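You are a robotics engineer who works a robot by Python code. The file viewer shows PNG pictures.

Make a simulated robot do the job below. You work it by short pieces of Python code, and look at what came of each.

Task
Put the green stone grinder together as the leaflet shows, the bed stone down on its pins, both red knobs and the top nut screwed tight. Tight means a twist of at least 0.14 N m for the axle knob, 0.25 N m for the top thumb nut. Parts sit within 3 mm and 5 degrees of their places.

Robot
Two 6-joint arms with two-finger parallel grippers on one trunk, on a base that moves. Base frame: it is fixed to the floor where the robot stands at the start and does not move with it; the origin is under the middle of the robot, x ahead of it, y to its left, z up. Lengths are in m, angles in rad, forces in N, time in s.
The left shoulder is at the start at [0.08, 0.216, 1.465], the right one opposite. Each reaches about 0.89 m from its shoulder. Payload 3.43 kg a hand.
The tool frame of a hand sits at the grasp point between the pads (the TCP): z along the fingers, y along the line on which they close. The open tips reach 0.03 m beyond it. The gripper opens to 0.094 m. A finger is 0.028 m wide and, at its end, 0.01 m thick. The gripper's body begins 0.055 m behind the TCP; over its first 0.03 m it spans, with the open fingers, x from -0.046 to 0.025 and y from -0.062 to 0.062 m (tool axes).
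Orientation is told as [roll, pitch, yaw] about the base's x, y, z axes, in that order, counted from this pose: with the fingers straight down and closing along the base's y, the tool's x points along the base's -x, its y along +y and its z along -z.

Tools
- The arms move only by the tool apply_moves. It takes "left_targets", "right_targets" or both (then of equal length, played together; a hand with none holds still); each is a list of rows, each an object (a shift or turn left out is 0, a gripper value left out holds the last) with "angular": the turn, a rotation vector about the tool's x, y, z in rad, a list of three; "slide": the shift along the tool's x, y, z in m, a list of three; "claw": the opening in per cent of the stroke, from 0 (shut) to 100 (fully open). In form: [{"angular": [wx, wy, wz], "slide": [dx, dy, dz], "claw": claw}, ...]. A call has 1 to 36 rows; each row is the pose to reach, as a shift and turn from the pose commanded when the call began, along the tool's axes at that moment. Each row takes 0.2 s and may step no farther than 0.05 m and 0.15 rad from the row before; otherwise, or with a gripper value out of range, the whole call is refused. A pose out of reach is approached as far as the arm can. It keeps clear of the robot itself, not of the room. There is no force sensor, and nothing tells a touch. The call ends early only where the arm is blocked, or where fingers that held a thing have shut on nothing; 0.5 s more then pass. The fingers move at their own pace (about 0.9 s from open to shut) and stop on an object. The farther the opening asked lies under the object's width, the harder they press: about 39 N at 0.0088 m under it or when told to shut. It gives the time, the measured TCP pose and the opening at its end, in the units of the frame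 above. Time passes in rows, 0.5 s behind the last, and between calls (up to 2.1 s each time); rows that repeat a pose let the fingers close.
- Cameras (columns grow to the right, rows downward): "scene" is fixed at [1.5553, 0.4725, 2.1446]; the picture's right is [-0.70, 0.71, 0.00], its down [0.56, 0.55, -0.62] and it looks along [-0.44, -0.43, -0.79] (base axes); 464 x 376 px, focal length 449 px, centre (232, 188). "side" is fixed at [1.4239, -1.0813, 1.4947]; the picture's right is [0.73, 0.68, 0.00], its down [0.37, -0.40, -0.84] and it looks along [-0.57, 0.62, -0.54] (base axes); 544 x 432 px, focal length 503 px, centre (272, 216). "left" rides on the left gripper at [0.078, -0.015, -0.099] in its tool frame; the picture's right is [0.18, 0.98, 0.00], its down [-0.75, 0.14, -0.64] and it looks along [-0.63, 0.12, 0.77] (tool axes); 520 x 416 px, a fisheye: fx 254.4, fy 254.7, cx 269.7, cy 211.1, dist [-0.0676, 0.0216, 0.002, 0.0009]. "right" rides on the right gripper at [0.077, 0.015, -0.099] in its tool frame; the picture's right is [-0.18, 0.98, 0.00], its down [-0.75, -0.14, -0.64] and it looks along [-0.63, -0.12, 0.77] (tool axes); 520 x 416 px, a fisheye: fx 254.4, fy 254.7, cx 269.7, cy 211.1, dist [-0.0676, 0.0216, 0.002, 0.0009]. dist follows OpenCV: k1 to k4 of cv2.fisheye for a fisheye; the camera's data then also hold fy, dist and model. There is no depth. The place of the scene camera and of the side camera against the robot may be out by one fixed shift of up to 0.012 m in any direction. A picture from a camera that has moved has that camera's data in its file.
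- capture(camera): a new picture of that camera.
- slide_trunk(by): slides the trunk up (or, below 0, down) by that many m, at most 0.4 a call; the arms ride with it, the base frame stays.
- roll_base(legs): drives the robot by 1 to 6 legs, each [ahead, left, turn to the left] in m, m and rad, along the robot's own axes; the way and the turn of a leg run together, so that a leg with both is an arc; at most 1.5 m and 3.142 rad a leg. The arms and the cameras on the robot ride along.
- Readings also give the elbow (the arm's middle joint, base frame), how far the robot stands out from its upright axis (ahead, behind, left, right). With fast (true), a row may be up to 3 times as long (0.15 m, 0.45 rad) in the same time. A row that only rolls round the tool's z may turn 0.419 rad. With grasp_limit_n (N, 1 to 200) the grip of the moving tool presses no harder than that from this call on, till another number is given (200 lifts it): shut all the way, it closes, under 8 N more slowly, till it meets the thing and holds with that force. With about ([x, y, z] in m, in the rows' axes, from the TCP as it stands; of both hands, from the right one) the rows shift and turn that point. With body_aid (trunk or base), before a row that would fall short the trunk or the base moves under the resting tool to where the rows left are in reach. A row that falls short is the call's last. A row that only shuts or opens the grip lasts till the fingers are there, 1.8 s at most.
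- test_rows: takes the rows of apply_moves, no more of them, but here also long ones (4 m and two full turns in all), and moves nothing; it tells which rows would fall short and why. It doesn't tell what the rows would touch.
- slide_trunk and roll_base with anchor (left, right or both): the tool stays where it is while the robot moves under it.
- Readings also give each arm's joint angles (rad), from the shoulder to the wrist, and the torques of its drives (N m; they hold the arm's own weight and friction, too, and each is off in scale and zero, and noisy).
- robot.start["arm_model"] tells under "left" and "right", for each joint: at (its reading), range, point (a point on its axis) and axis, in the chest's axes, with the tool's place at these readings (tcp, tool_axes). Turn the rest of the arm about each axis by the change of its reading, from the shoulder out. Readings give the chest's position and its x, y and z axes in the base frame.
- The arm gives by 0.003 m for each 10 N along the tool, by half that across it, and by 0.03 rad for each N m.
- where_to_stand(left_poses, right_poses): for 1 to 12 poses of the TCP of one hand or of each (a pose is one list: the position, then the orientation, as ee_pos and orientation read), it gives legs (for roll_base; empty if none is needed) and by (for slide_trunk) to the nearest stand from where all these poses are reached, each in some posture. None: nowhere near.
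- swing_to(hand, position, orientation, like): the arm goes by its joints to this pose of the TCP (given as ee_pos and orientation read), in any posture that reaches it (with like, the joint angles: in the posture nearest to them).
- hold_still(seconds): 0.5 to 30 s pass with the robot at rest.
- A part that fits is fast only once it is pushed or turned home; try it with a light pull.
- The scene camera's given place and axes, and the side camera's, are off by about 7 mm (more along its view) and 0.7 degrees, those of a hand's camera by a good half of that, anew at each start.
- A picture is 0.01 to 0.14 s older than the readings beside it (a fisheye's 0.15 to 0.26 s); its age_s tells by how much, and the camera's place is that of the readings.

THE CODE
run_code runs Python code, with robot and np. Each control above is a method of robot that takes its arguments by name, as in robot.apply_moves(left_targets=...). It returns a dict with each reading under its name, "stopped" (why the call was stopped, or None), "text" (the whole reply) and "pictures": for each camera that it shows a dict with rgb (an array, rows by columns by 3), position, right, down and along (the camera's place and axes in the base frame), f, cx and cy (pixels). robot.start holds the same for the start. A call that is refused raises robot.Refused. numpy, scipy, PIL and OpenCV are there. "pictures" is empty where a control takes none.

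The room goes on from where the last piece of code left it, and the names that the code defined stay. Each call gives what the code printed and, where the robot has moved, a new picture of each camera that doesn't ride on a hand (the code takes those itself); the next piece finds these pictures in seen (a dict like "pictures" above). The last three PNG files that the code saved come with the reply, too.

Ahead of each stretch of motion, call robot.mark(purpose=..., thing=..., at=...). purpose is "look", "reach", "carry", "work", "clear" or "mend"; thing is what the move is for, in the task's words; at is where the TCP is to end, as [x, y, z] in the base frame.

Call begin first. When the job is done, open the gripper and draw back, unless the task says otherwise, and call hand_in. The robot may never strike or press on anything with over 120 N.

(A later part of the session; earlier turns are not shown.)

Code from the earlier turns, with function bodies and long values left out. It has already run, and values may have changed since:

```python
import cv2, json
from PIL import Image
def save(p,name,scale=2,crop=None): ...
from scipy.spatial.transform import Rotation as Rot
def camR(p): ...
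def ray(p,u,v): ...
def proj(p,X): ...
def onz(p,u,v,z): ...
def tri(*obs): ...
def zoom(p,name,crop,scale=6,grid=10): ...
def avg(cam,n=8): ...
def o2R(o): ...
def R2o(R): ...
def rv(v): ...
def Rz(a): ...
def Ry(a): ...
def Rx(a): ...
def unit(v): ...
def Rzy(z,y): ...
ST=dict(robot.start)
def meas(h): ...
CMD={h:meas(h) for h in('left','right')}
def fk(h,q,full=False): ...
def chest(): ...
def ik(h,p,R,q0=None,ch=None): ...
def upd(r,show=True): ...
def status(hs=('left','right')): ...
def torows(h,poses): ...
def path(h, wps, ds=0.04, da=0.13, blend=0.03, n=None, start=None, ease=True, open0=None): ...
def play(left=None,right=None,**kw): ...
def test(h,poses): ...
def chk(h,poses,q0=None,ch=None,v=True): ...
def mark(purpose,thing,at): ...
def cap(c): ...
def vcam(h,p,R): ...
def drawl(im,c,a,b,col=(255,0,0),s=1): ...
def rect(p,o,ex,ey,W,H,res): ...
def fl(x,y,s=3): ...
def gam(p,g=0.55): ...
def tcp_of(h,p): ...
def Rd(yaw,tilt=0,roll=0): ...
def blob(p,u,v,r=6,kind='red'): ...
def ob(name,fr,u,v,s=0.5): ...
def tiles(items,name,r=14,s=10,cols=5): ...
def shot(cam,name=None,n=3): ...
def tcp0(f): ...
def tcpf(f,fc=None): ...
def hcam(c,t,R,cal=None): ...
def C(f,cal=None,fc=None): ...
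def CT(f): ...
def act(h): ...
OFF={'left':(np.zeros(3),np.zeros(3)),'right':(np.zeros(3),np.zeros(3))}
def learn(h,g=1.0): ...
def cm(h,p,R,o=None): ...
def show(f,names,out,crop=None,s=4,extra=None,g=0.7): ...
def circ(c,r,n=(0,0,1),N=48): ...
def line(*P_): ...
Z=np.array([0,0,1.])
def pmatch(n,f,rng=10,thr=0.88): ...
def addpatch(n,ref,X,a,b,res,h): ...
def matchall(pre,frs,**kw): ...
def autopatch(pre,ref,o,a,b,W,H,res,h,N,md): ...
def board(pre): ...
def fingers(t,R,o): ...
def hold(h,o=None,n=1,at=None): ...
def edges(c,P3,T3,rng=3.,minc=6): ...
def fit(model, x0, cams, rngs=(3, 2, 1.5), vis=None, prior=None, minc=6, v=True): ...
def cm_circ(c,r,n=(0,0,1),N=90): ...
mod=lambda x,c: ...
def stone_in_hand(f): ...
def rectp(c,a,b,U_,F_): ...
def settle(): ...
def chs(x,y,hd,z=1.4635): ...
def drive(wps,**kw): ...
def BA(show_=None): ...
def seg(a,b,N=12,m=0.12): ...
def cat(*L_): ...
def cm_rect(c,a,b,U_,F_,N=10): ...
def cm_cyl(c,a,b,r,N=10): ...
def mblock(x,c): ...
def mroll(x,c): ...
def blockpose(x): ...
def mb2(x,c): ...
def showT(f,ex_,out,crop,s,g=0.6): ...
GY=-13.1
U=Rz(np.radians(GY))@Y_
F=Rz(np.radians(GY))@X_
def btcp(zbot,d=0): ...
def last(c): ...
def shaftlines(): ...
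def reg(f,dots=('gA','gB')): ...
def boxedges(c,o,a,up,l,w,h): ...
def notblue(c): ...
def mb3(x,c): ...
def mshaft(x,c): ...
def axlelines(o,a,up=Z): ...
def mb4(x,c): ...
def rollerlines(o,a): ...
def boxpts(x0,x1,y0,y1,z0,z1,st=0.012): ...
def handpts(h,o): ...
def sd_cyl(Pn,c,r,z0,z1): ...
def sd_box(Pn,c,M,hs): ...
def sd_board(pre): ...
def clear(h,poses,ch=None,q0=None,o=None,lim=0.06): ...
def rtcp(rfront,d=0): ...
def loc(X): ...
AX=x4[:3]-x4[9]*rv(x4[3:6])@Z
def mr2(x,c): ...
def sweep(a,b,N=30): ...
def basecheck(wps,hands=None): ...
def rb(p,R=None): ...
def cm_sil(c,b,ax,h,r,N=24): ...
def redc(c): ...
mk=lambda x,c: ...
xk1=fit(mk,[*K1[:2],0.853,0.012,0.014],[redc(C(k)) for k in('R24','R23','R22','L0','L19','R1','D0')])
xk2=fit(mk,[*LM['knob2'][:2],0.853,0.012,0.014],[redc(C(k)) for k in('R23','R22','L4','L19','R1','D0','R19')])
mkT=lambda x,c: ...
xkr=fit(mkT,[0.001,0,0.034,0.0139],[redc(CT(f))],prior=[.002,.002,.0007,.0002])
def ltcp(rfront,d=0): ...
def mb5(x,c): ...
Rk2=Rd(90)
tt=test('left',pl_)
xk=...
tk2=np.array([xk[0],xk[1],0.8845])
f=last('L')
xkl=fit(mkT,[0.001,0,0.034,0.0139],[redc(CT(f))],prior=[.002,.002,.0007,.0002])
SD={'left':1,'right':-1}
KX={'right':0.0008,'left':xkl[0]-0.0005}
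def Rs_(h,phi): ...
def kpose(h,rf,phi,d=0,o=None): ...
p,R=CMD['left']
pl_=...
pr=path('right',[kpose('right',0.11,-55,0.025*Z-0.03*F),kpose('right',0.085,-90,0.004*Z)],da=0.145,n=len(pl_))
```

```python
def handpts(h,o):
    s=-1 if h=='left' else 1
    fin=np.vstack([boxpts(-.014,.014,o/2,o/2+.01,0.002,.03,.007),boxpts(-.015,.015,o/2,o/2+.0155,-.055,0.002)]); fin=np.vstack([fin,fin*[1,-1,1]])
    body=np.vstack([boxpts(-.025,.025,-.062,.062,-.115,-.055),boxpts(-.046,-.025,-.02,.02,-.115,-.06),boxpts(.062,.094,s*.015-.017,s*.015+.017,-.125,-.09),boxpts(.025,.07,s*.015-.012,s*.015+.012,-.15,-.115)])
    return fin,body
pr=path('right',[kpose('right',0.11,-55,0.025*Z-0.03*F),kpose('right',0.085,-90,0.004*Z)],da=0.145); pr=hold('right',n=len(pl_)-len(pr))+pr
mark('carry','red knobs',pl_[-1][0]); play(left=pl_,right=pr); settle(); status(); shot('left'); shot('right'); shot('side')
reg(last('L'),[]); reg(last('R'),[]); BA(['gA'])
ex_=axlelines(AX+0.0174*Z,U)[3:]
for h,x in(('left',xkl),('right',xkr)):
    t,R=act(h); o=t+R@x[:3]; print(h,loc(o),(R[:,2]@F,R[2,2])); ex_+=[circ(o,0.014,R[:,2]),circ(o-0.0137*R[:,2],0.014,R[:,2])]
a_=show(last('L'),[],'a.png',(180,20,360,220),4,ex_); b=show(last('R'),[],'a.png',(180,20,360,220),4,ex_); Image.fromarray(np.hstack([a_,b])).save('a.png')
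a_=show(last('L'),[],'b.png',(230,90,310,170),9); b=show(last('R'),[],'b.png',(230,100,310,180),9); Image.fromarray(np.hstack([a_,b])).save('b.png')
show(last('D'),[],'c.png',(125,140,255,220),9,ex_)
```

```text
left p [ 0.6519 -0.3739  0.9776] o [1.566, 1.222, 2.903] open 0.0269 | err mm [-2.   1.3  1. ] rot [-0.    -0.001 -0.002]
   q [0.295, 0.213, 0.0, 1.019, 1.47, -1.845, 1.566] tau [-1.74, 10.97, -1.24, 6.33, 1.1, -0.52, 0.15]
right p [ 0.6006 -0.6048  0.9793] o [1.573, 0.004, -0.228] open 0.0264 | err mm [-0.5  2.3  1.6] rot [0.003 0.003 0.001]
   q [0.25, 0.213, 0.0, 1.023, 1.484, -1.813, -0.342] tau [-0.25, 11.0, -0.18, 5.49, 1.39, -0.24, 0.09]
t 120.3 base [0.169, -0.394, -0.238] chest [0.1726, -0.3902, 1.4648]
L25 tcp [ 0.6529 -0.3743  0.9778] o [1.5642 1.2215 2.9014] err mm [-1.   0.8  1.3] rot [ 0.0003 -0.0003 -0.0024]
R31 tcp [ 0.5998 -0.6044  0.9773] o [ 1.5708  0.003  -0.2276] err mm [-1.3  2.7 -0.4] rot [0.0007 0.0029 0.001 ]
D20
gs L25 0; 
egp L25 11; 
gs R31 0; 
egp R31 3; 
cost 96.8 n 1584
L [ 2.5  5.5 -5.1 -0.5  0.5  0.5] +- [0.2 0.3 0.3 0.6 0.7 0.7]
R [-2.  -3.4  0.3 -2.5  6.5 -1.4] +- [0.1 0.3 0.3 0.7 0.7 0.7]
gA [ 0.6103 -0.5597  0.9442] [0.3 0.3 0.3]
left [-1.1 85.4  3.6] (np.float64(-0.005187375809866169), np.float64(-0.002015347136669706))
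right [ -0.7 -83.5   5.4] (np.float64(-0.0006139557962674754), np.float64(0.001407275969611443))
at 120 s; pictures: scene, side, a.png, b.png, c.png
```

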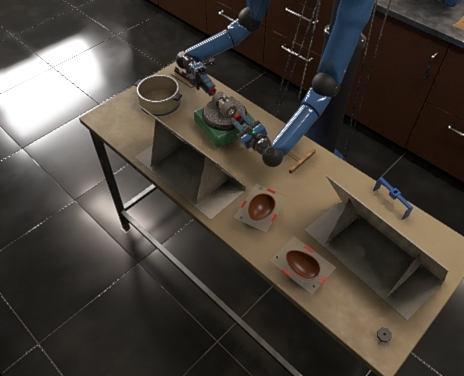

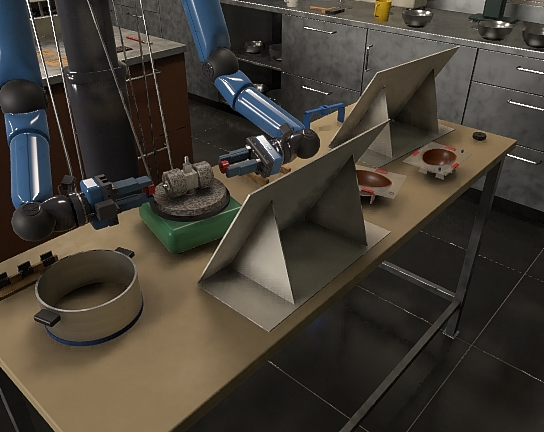

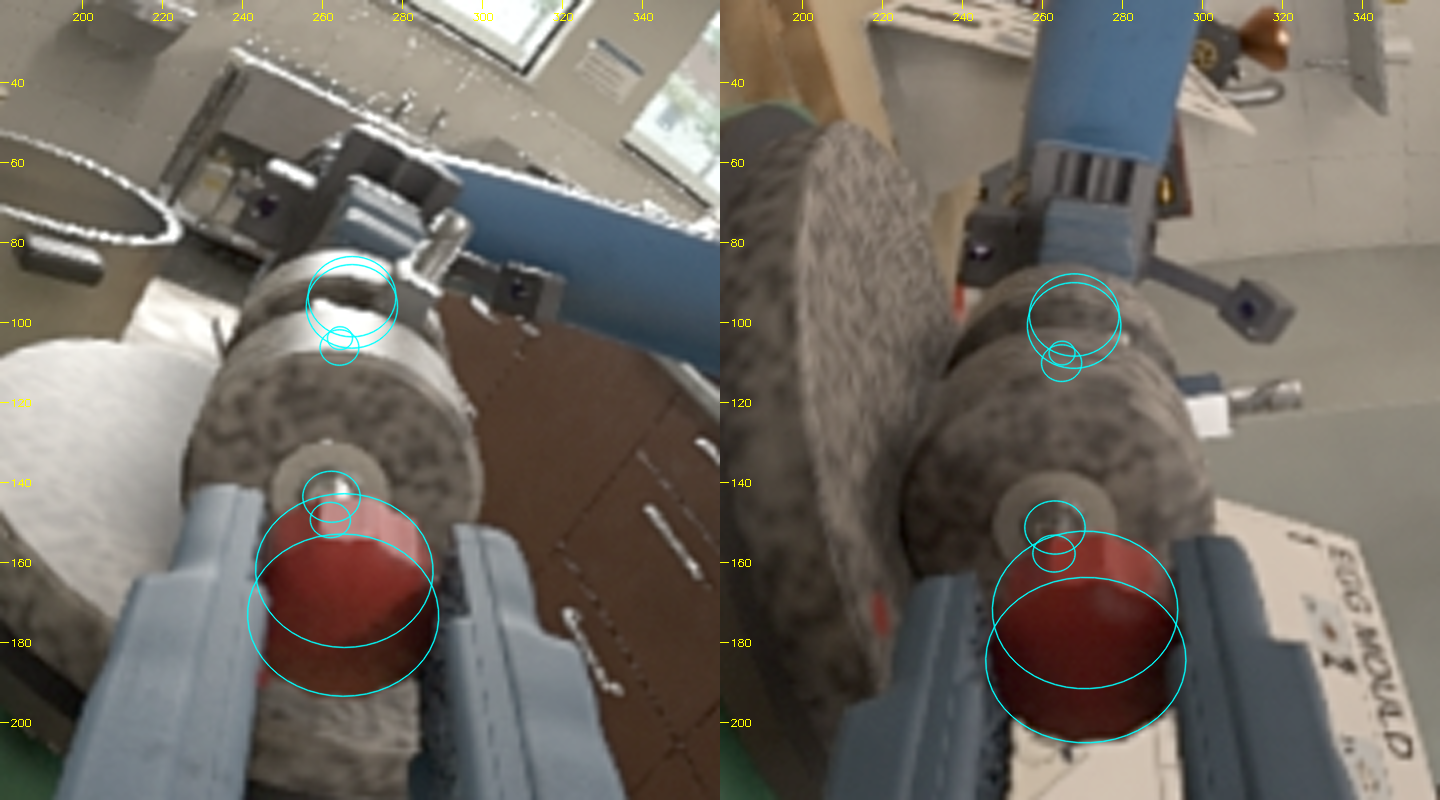

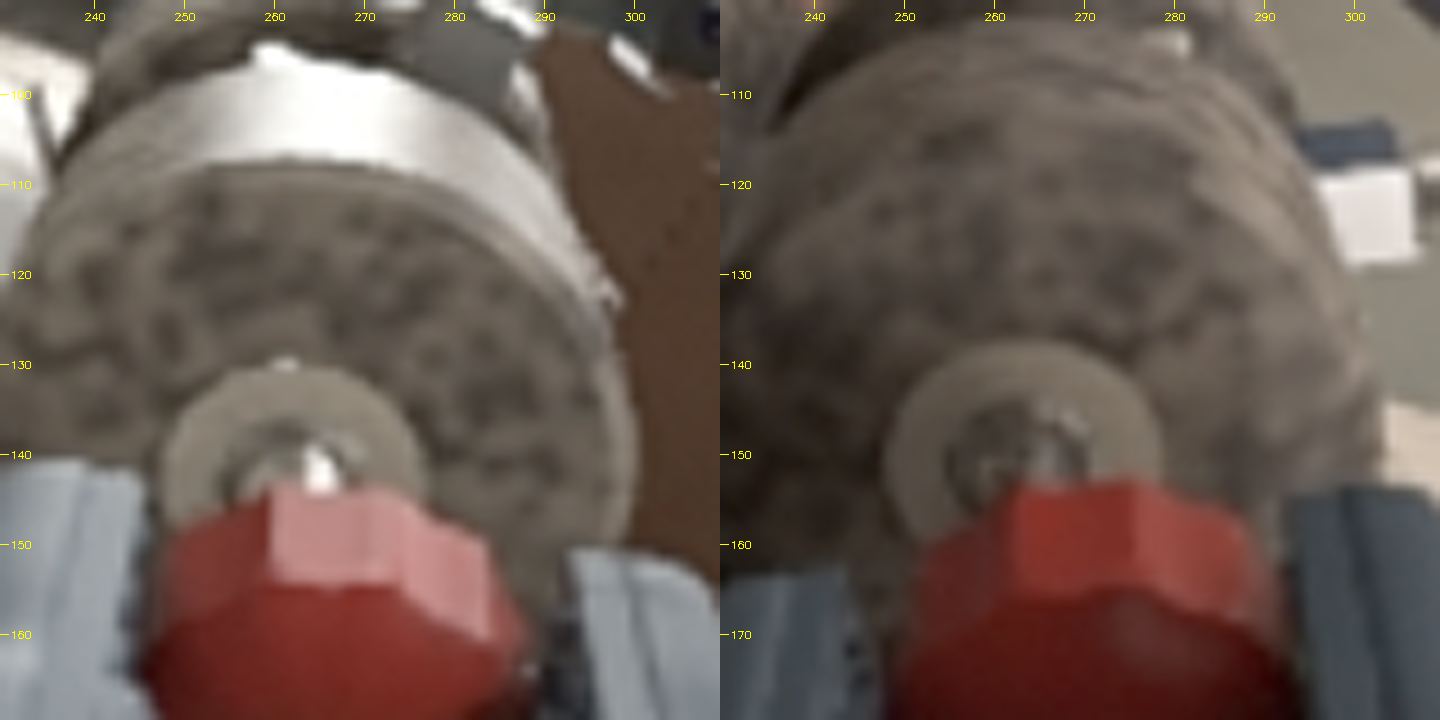

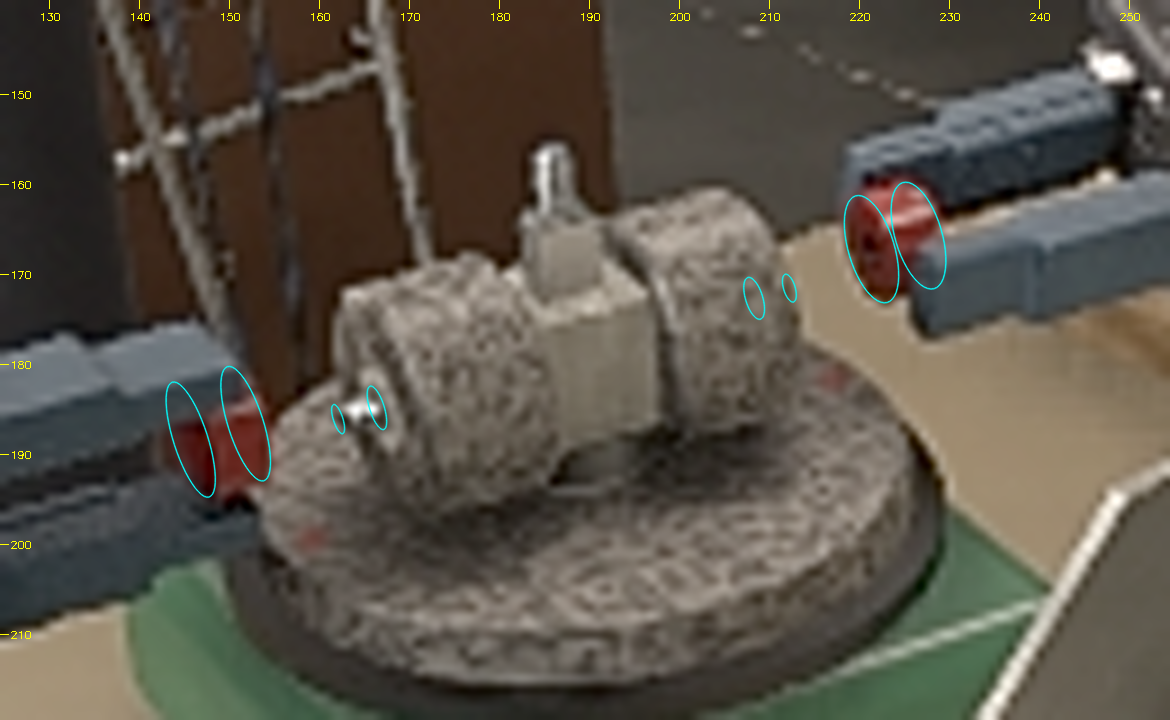

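```python
TIPO={}
for h in('left','right'):
    c=C(last(h[0].upper())); s=SD[h]
    nr=lambda u,v,c=c:np.array([ (lambda w:(w[...,0].astype(int)-w[...,1]).max()<25)(c['rgb'][int(b)-2:int(b)+4,int(a)-2:int(a)+4]) for a,b in zip(u,v)])
    x=fit(lambda x,c:cm_circ(AX+s*0.0503*U+x[0]*F+x[1]*Z,0.011,U,60),[0,0],[c],vis=[nr],minc=2,rngs=(2.5,1.5)); TIPO[h]=x[0]*F+x[1]*Z; learn(h)
print(test('right',[kpose('right',0.085-0.002*i,-90-23*i,0.004*Z) for i in(1,2,3)]))
```

```text
fit [0.0004 0.0001] [(28, 0.07)]
off left [-1.7  1.4  0.8] [ 0.     -0.0002 -0.0022]
fit [0.0002 0.0001] [(34, 0.08)]
off right [-0.8  2.3  1.3] [0.002  0.0025 0.0006]
every row is in reach
at 120 s; pictures: scene, side
```

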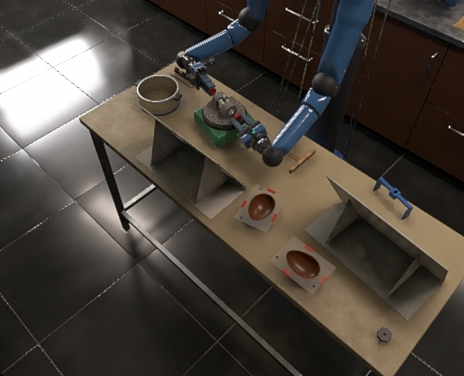

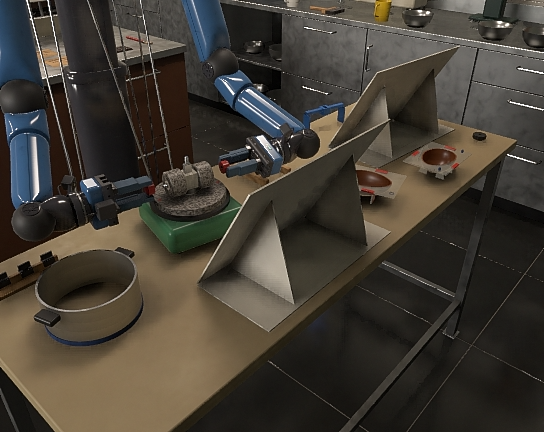

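```python
def torows(h,poses):
    p0,R0=CMD[h]; rows=[]; pv=np.zeros(3)
    for ps in poses:
        v=Rot.from_matrix(R0.T@ps[1]).as_rotvec(); n=np.linalg.norm(v)
        if n>1e-6:
            w=v-2*np.pi*v/n
            if np.linalg.norm(w-pv)<np.linalg.norm(v-pv): v=w
        pv=v; r={'slide':[round(float(x),6) for x in R0.T@(np.array(ps[0])-p0)],'angular':[round(float(x),6) for x in v]}
        if len(ps)>2 and ps[2] is not None: r['claw']=float(np.clip(ps[2]/0.094*100,0,100))
        rows.append(r)
    return rows
KH={'left':np.r_[xkl[0]-0.0003,0,0.034],'right':np.r_[0.001,0,0.034]}; KX={h:KH[h][0] for h in KH}
def kst(h,tag=''):
    p,R=meas(h); o=p+R@KH[h]; pc,Rc=CMD[h]; M=Rs_(h,0).T@R
    print(tag,h,'knob',loc(o),'cmd',loc(pc+OFF[h][0]+Rc@KH[h]),'phi',round(np.degrees(np.arctan2(M[1,0],M[0,0])),1),'rollerr',round(float(Rot.from_matrix(Rc.T@R).as_rotvec()[2]),3),'open',ST[h+'_opening'],'tau',ST[h+'_joint torques'],'t',ST['clock'])
h='right'; d=TIPO[h]
pr=[kpose(h,0.085,-97,d+0.004*Z)]+[kpose(h,r_,ph,d+z*Z) for r_,ph,z in[(0.083,-118,.004),(0.079,-140,.004),(0.074,-162,.003),(0.069,-184,.0015),(0.065,-195,0),(0.062,-195,0),(0.060,-195,0),(0.0585,-195,0)]]
mark('work','red knob',pr[-1][0])
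try: play(right=pr)
except robot.Refused as e: print('refused',e)
settle(); kst(h); shot('right'); shot('side')
a_=show(last('R'),[],'a.png',(210,100,330,220),6); b=show(last('D'),[],'a.png',(125,155,205,215),12); Image.fromarray(np.hstack([a_,b])).save('a.png')
```

```text
refused row 2 steps farther than a row can; nothing moved
 right knob [ -0.2 -83.5   5.8] cmd [ -0.3 -83.6   5.3] phi -89.8 rollerr 0.004 open 0.0264 tau [-0.2, 11.25, -0.25, 5.61, 1.36, -0.24, 0.03] t 120.8
R32 tcp [ 0.5996 -0.6043  0.9773] o [ 1.5708  0.0031 -0.2276] err mm [-1.5  2.8 -0.4] rot [0.0007 0.003  0.0011]
D21
at 121 s; pictures: scene, side, a.png
```

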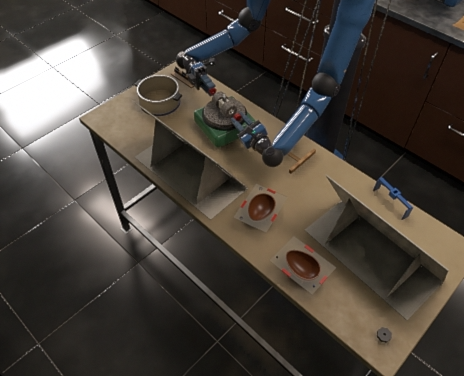

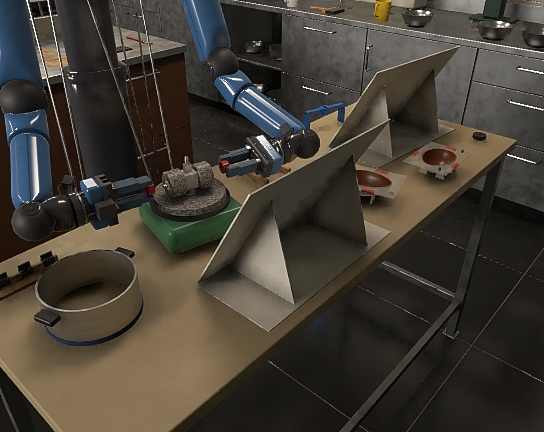

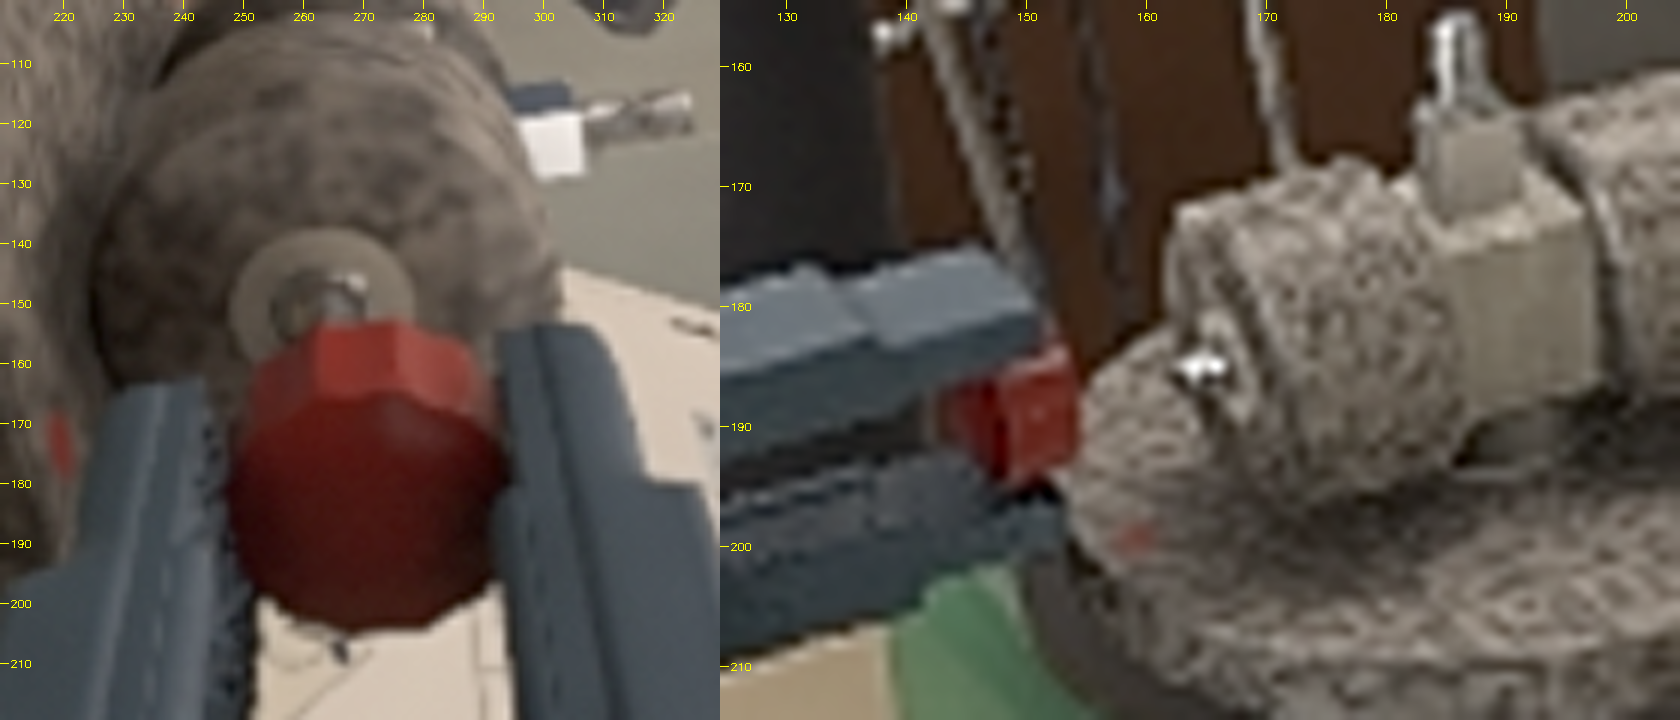

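```python
pr=[kpose(h,0.085-0.021*(i/13)**1.3,-90-105*i/13,d+0.004*min(1,(13-i)/4)*Z) for i in range(1,14)]+[kpose(h,r_,-195,d) for r_ in(0.0615,0.060,0.0585)]
play(right=pr); settle(); kst(h); shot('right'); shot('side')
def kview(h,out='a.png'):
    k=h[0].upper(); a_=show(last(k),[],out,(210,100,330,220),6); b=show(last('D'),[],out,(125,155,205,215) if h=='right' else (175,145,255,205),12); Image.fromarray(np.hstack([a_,b])).save(out)
kview(h)
```

```text
right knob [  1.3 -57.5   0.6] cmd [  0.2 -58.5   0.1] phi 164.7 rollerr -0.002 open 0.0264 tau [-0.31, 11.02, -0.13, 5.58, 1.43, -0.23, 0.0] t 124.9
R33 tcp [ 0.604  -0.5797  0.9758] o [-1.5509 -1.3047  2.8925] err mm [-1.9  2.7  2.3] rot [-0.004  -0.0004 -0.0006]
D22
at 125 s; pictures: scene, side, a.png
```

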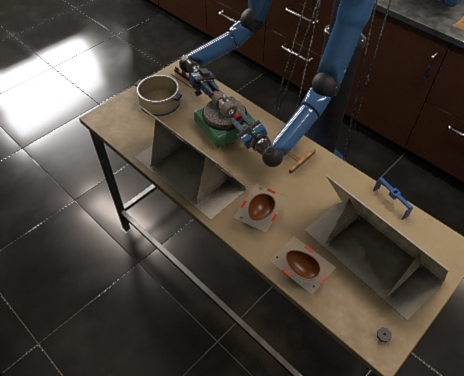

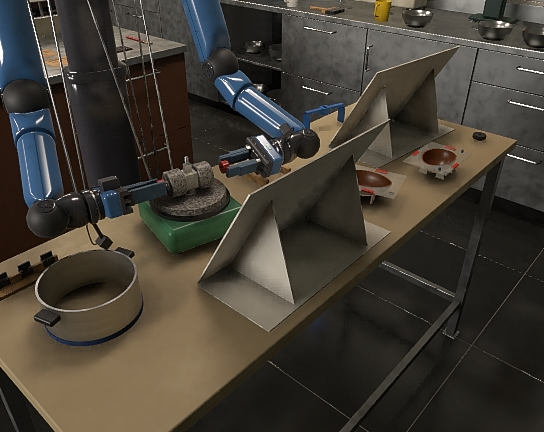

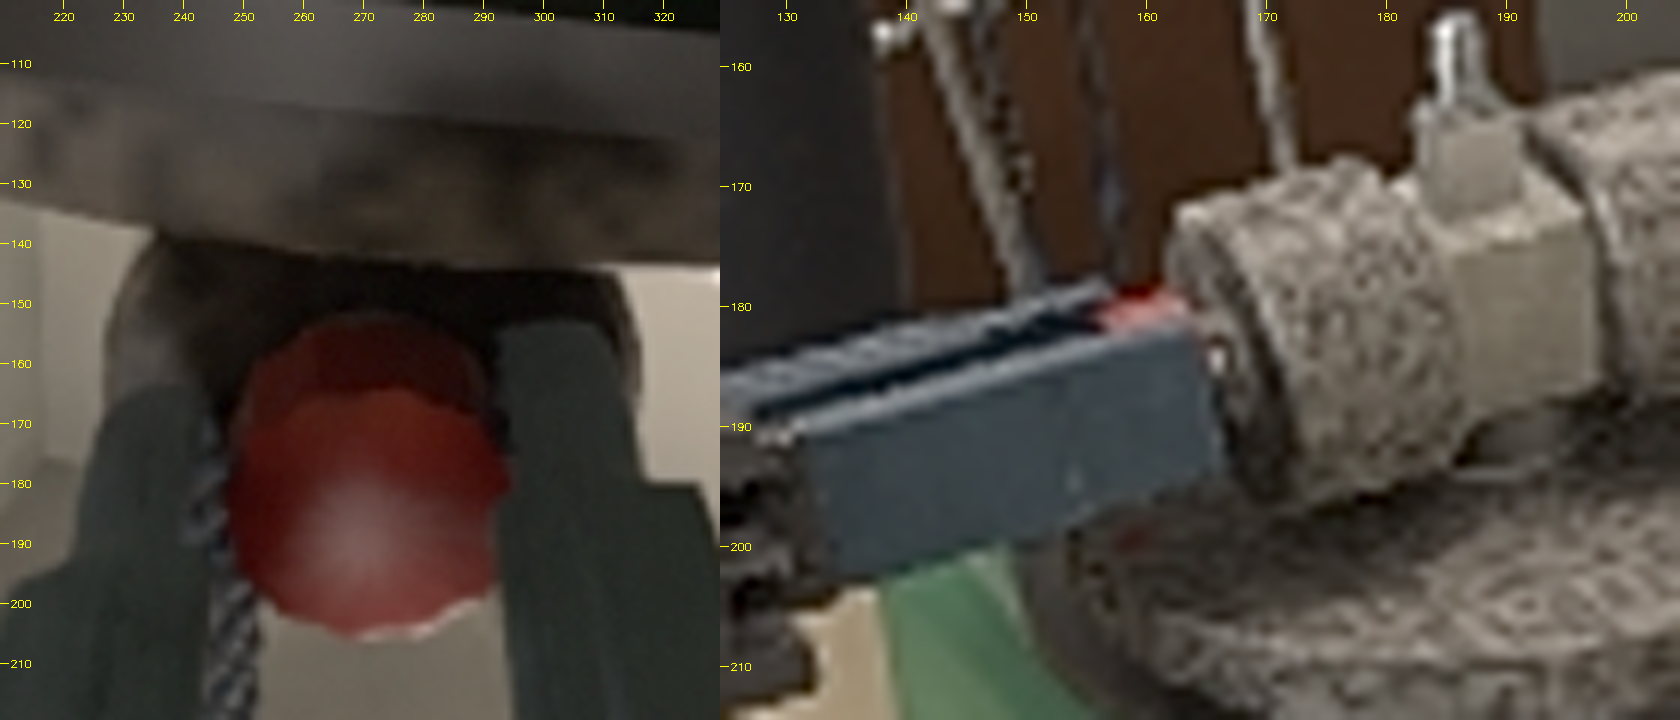

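```python
d=TIPO[h]-0.0003*F-0.0005*Z
play(right=[kpose(h,r_,-195,d) for r_ in(0.057,0.0555,0.0545)]); kst(h)
```

```text
right knob [  1.9 -55.5  -0.3] cmd [ -0.1 -54.5  -0.4] phi 164.8 rollerr -0.0 open 0.0264 tau [-0.88, 9.92, -0.17, 5.48, 1.21, -0.2, 0.04] t 125.9
at 126 s; pictures: scene, side
```

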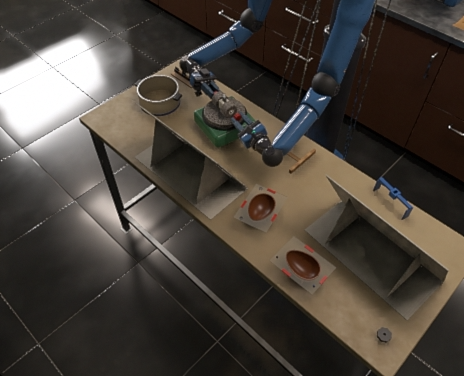

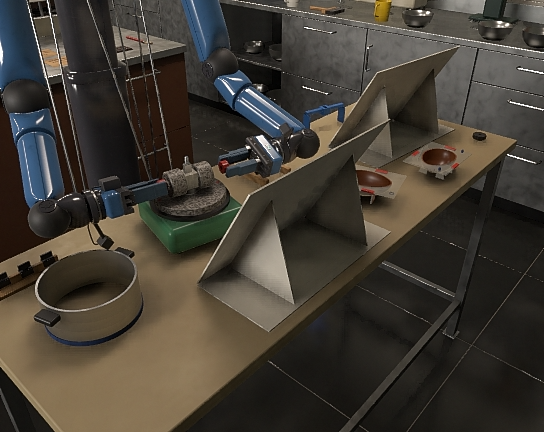

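```python
def roll(h,deg,adv=0.0,ax=0.0,step=22,claw=None,**kw):
    # optional short axial push, then pure roll about an axis through (ax,0,*) of the tool
    p0,R0=CMD[h]; n=int(np.ceil(abs(deg)/step)); rows=[]
    if adv: rows.append({'slide':[0,0,adv]})
    for i in range(1,n+1): rows.append({'slide':[0,0,adv],'angular':[0,0,float(np.radians(deg)*i/n)]})
    if claw is not None: rows[0]['claw']=claw
    if ax: kw['about']=[float(ax),0,0]
    r=upd(robot.apply_moves(**{h+'_targets':rows},**kw)); R1=R0@Rz(np.radians(deg)); a=np.array([ax,0,0])
    CMD[h]=(p0+R0@(a+[0,0,adv])-R1@a,R1)
    if r.get('stopped'): print(r['text']); CMD[h]=meas(h)
    return r
roll(h,215,adv=0.0015,ax=KX[h],step=18,claw=0,grasp_limit_n=18); kst(h); settle(); kst(h); shot('right'); shot('side'); kview(h)
```

```text
right knob [  2.3 -55.    0.3] cmd [ -0.1 -53.   -0.4] phi 19.3 rollerr -0.009 open 0.0268 tau [-1.77, 10.33, -0.01, 5.44, 1.11, 0.11, 0.06] t 128.9
 right knob [  2.2 -55.    0.2] cmd [ -0.1 -53.   -0.4] phi 19.5 rollerr -0.006 open 0.0268 tau [-1.62, 10.6, -0.14, 5.05, 1.13, 0.02, 0.0] t 129.4
R34 tcp [ 0.6056 -0.5756  0.9738] o [-1.5706  1.2336  2.9183] err mm [-1.3  1.4  2.7] rot [-0.0007 -0.009   0.0058]
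D23
at 129 s; pictures: scene, side, a.png
```

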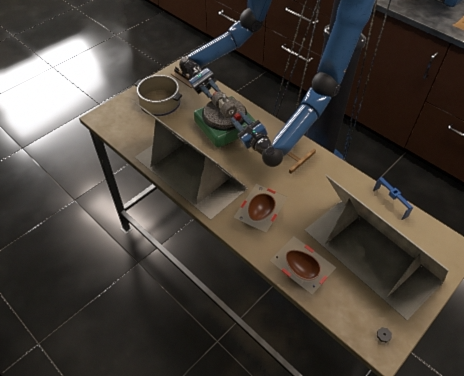

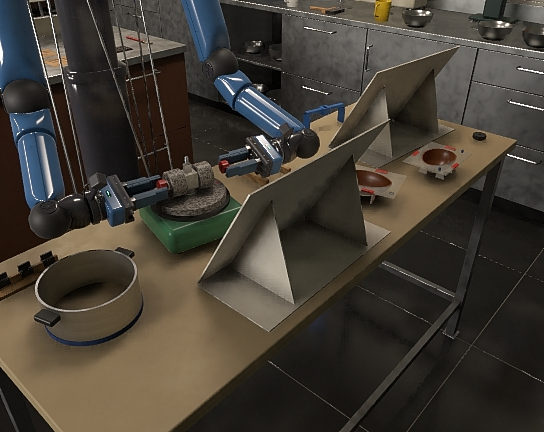

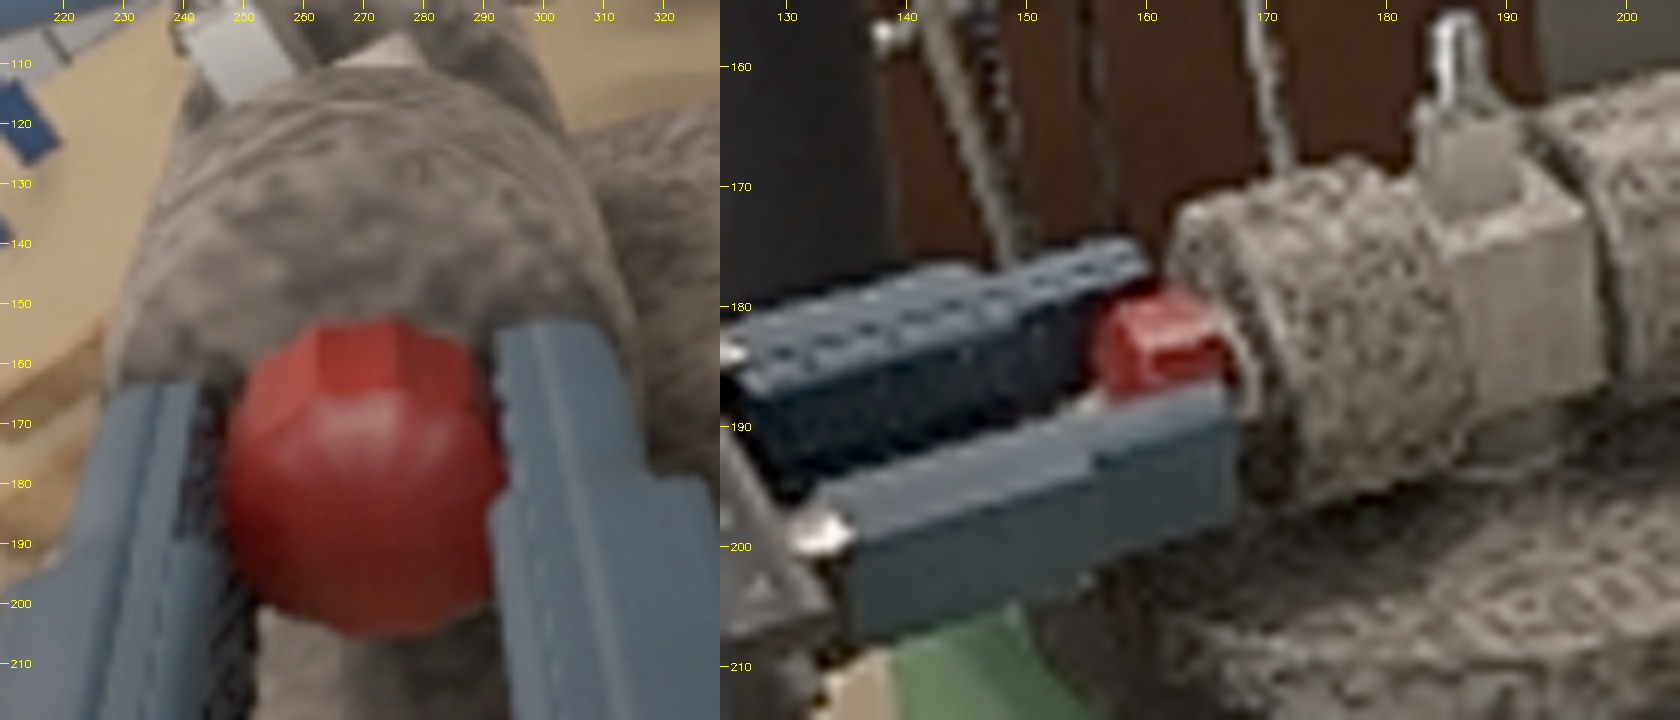

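```python
def axial(h,dz,n=1):
    p,R=CMD[h]; return play(**{h:[(p+R[:,2]*dz*(i+1)/n,R) for i in range(n)]})
axial(h,-0.006,2); kst(h); settle(); kst(h); shot('right'); shot('side'); kview(h)
```

```text
right knob [  1.1 -55.1   0.6] cmd [ -0.1 -59.   -0.4] phi 19.6 rollerr -0.003 open 0.0268 tau [1.27, 10.71, -0.07, 5.58, 1.01, -0.05, 0.09] t 130.1
 right knob [  1.1 -55.1   0.6] cmd [ -0.1 -59.   -0.4] phi 19.5 rollerr -0.005 open 0.0268 tau [1.06, 10.94, 0.08, 5.16, 0.97, -0.06, 0.03] t 130.6
R35 tcp [ 0.6046 -0.577   0.9734] o [-1.5627  1.2285  2.92  ] err mm [-0.9  5.9  2.3] rot [-0.0021 -0.0035  0.0001]
D24
at 131 s; pictures: scene, side, a.png
```

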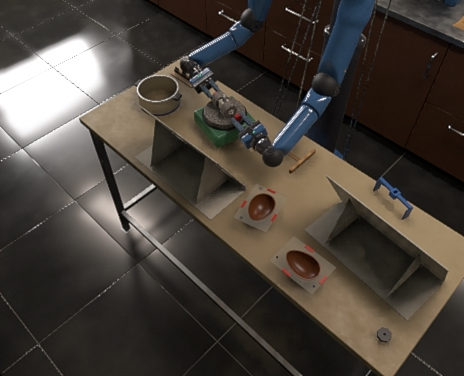

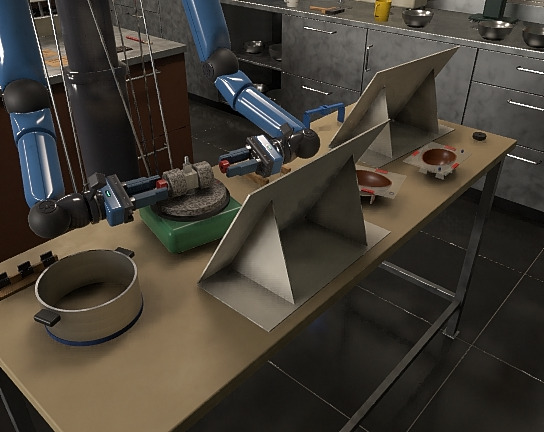

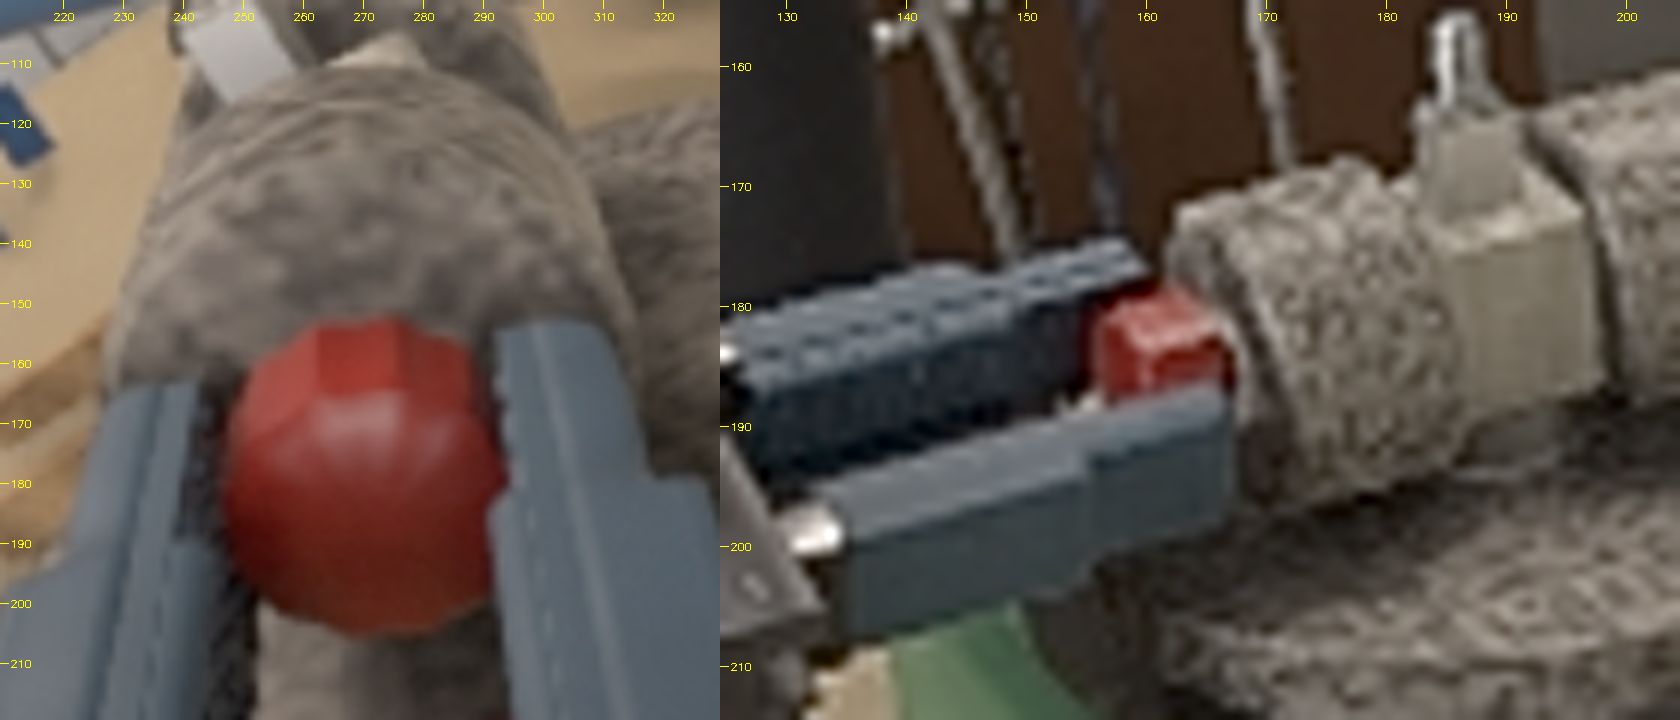

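```python
PH={'right':(-212,32),'left':(-32,212)}
def regrip(h,rf,phi_now,rf_now,d,o=0.036):
    KX[h]=0.0; KH[h][0]=0.0; a,b=PH[h]; back=0.081
    rows=[kpose(h,rf_now,phi_now,d,None),kpose(h,rf_now,phi_now,d,o)]
    rows+=[kpose(h,(rf_now+back)/2,phi_now-8,d,o),kpose(h,back,phi_now-16,d,o)]
    n=int(np.ceil((phi_now-16-(a+16))/23.5)); rows+=[kpose(h,back,ph,d,o) for ph in np.linspace(phi_now-16,a+16,n+1)[1:]]
    rows+=[kpose(h,rf+0.4*(back-rf),a+8,d,o),kpose(h,rf,a,d,o)]
    if np.linalg.norm(rows[0][0]-CMD[h][0])<0.0012: rows=[(CMD[h][0],CMD[h][1],o)]+rows[2:]
    return rows
rows=regrip(h,0.055,20,0.0555,d); clear(h,rows,o=0.027)
play(right=rows); kst(h,'open')
play(right=hold(h,0.0)); kst(h,'grip'); shot('right')
roll(h,244,adv=0.0009); kst(h,'turned'); settle(); kst(h); shot('right'); shot('side'); kview(h)
```

```text
right 15 maxerr 0.0 qmin [ 0.19  0.21  0.    0.97  1.47 -1.81 -2.5 ] qmax [ 0.25  0.23  0.    1.    1.5  -1.75  1.55] qend [ 0.19  0.21  0.    1.    1.5  -1.75 -2.5 ] maxstep 0.39
  clearances {'table': (0.02, 'body', 12), 'drum': (0.025, 'body', 9), 'green': (0.021, 'fin', 6), 'platter': (0.013, 'fin', 6), 'stone': (0.001, 'fin', 14), 'shaft': (0.053, 'fin', 14), 'rollers': (0.011, 'fin', 14)}
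open right knob [  1.1 -53.5  -1. ] cmd [ -0.1 -55.   -0.4] phi 148.0 rollerr 0.004 open 0.0355 tau [0.17, 10.37, 0.04, 5.8, 1.24, -0.32, -0.09] t 134.3
grip right knob [  1.5 -53.7  -1. ] cmd [ -0.1 -55.   -0.4] phi 148.0 rollerr 0.004 open 0.0269 tau [-0.53, 11.1, -0.19, 6.07, 1.63, -0.24, 0.04] t 135.7
R36 tcp [ 0.6063 -0.5758  0.9731] o [-1.5619 -1.0125  2.9033] err mm [-0.4  3.2  1. ] rot [-0.0025  0.0038 -0.0015]
turned right knob [  0.  -53.4   0.8] cmd [ -0.1 -54.1  -0.4] phi 31.6 rollerr -0.005 open 0.0269 tau [0.28, 9.59, -0.17, 5.29, 0.92, -0.34, 0.02] t 138.6
 right knob [ -0.2 -53.5   0.8] cmd [ -0.1 -54.1  -0.4] phi 31.7 rollerr -0.003 open 0.0269 tau [-0.43, 8.87, -0.21, 5.01, 0.62, -0.46, -0.03] t 139.1
R37 tcp [ 0.6058 -0.5745  0.9743] o [-1.5674  1.0194  2.912 ] err mm [-1.1  3.7  2.3] rot [-0.0013 -0.004  -0.0032]
D25
at 139 s; pictures: scene, side, a.png
```

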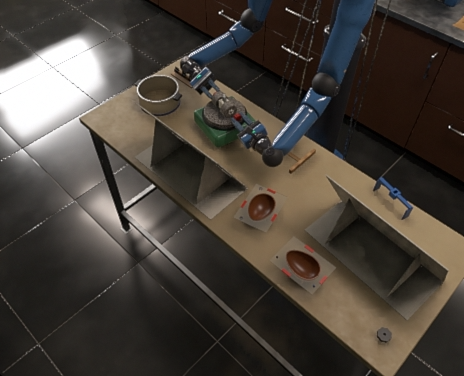

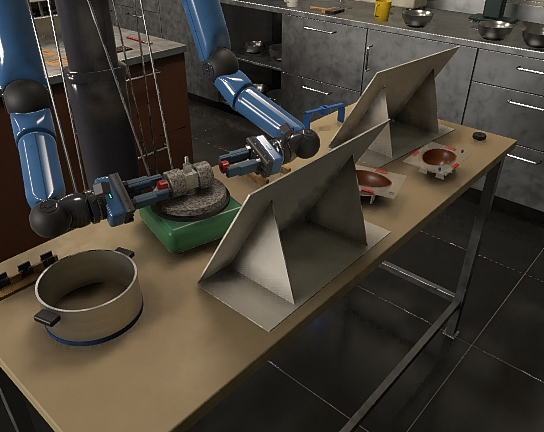

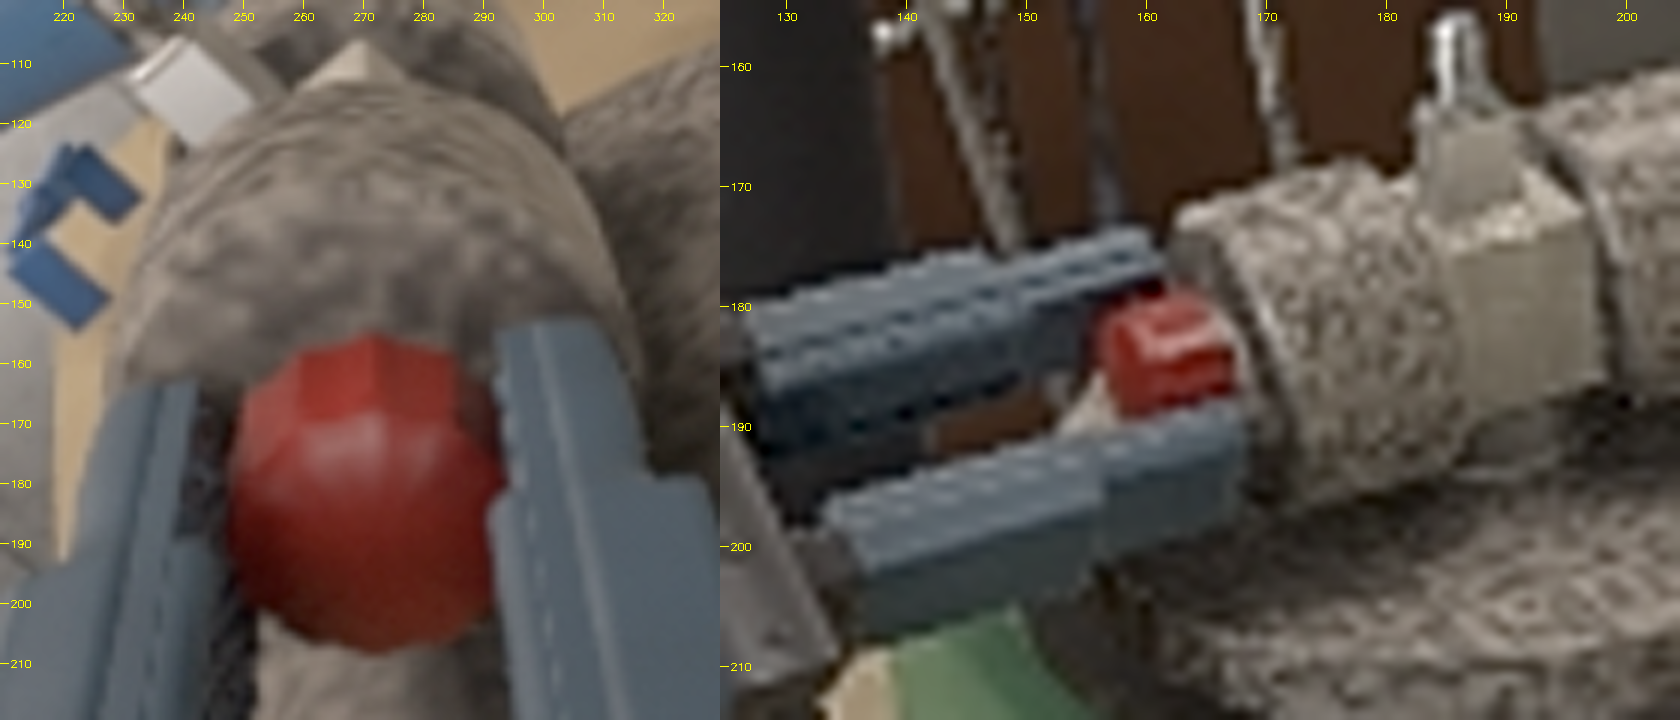

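```python
d=TIPO[h]-0.0002*F+0.0002*Z
def rollerr(h): return float(Rot.from_matrix(CMD[h][1].T@meas(h)[1]).as_rotvec()[2])
pics=[]
def kc(h): return cv2.resize(gam(cap(h),0.6)[130:220,225:315],None,fx=4,fy=4,interpolation=cv2.INTER_CUBIC)
def strokes(h,d,rfs,adv=0.0007):
    for rf in rfs:
        now=abs(loc(CMD[h][0]+OFF[h][0]+CMD[h][1]@KH[h])[1])/1000
        rows=regrip(h,rf,PH[h][1],now,d); r=play(**{h:rows+hold(h,0.0,at=rows[-1])}); kst(h,'grip  ')
        if r.get('stopped') or not 0.024<ST[h+'_opening']<0.030: break
        a=kc(h); r=roll(h,PH[h][1]-PH[h][0],adv=adv); kst(h,'turned'); pics.append(np.vstack([a,kc(h)]))
        if r.get('stopped') or abs(ST[h+'_joint torques'][6]-T0[h])>0.13 or rollerr(h)<-0.02: break
    Image.fromarray(np.hstack(pics[-5:])).save('b.png')
T0={'right':0.03}
strokes(h,d,[0.055,0.0545,0.054]); shot('side'); show(last('D'),[],'a.png',(125,155,205,215),10)
```

```text
grip   right knob [ -0.2 -53.8   0.6] cmd [ -0.  -55.    0.3] phi 147.6 rollerr -0.003 open 0.0274 tau [-0.32, 11.1, -0.28, 5.05, 1.19, -0.15, -0.1] t 144.0
turned right knob [ -0.2 -53.1   0.6] cmd [ -0.  -54.3   0.3] phi 31.9 rollerr 0.001 open 0.0272 tau [0.16, 11.26, 0.05, 5.26, 1.2, -0.12, 0.03] t 147.1
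grip   right knob [  2.5 -54.1   1. ] cmd [ -0.  -54.5   0.3] phi 147.9 rollerr 0.002 open 0.0269 tau [-0.35, 11.33, -0.03, 5.18, 1.28, -0.17, -0.05] t 151.9
turned right knob [  0.5 -52.1   0.3] cmd [ -0.  -53.8   0.3] phi 31.9 rollerr 0.001 open 0.0268 tau [-0.28, 11.15, -0.01, 5.27, 1.11, -0.1, 0.02] t 155.1
grip   right knob [  1.2 -53.3   0.1] cmd [ -0.  -54.    0.3] phi 147.9 rollerr 0.002 open 0.0271 tau [-0.15, 11.36, -0.15, 5.26, 1.24, -0.22, -0.03] t 159.8
turned right knob [ -0.7 -53.7  -0.8] cmd [ -0.  -53.3   0.3] phi 31.2 rollerr -0.011 open 0.0271 tau [-0.19, 10.63, -0.11, 5.33, 1.32, 0.0, 0.38] t 162.8
D26
at 163 s; pictures: scene, side, b.png, a.png
```

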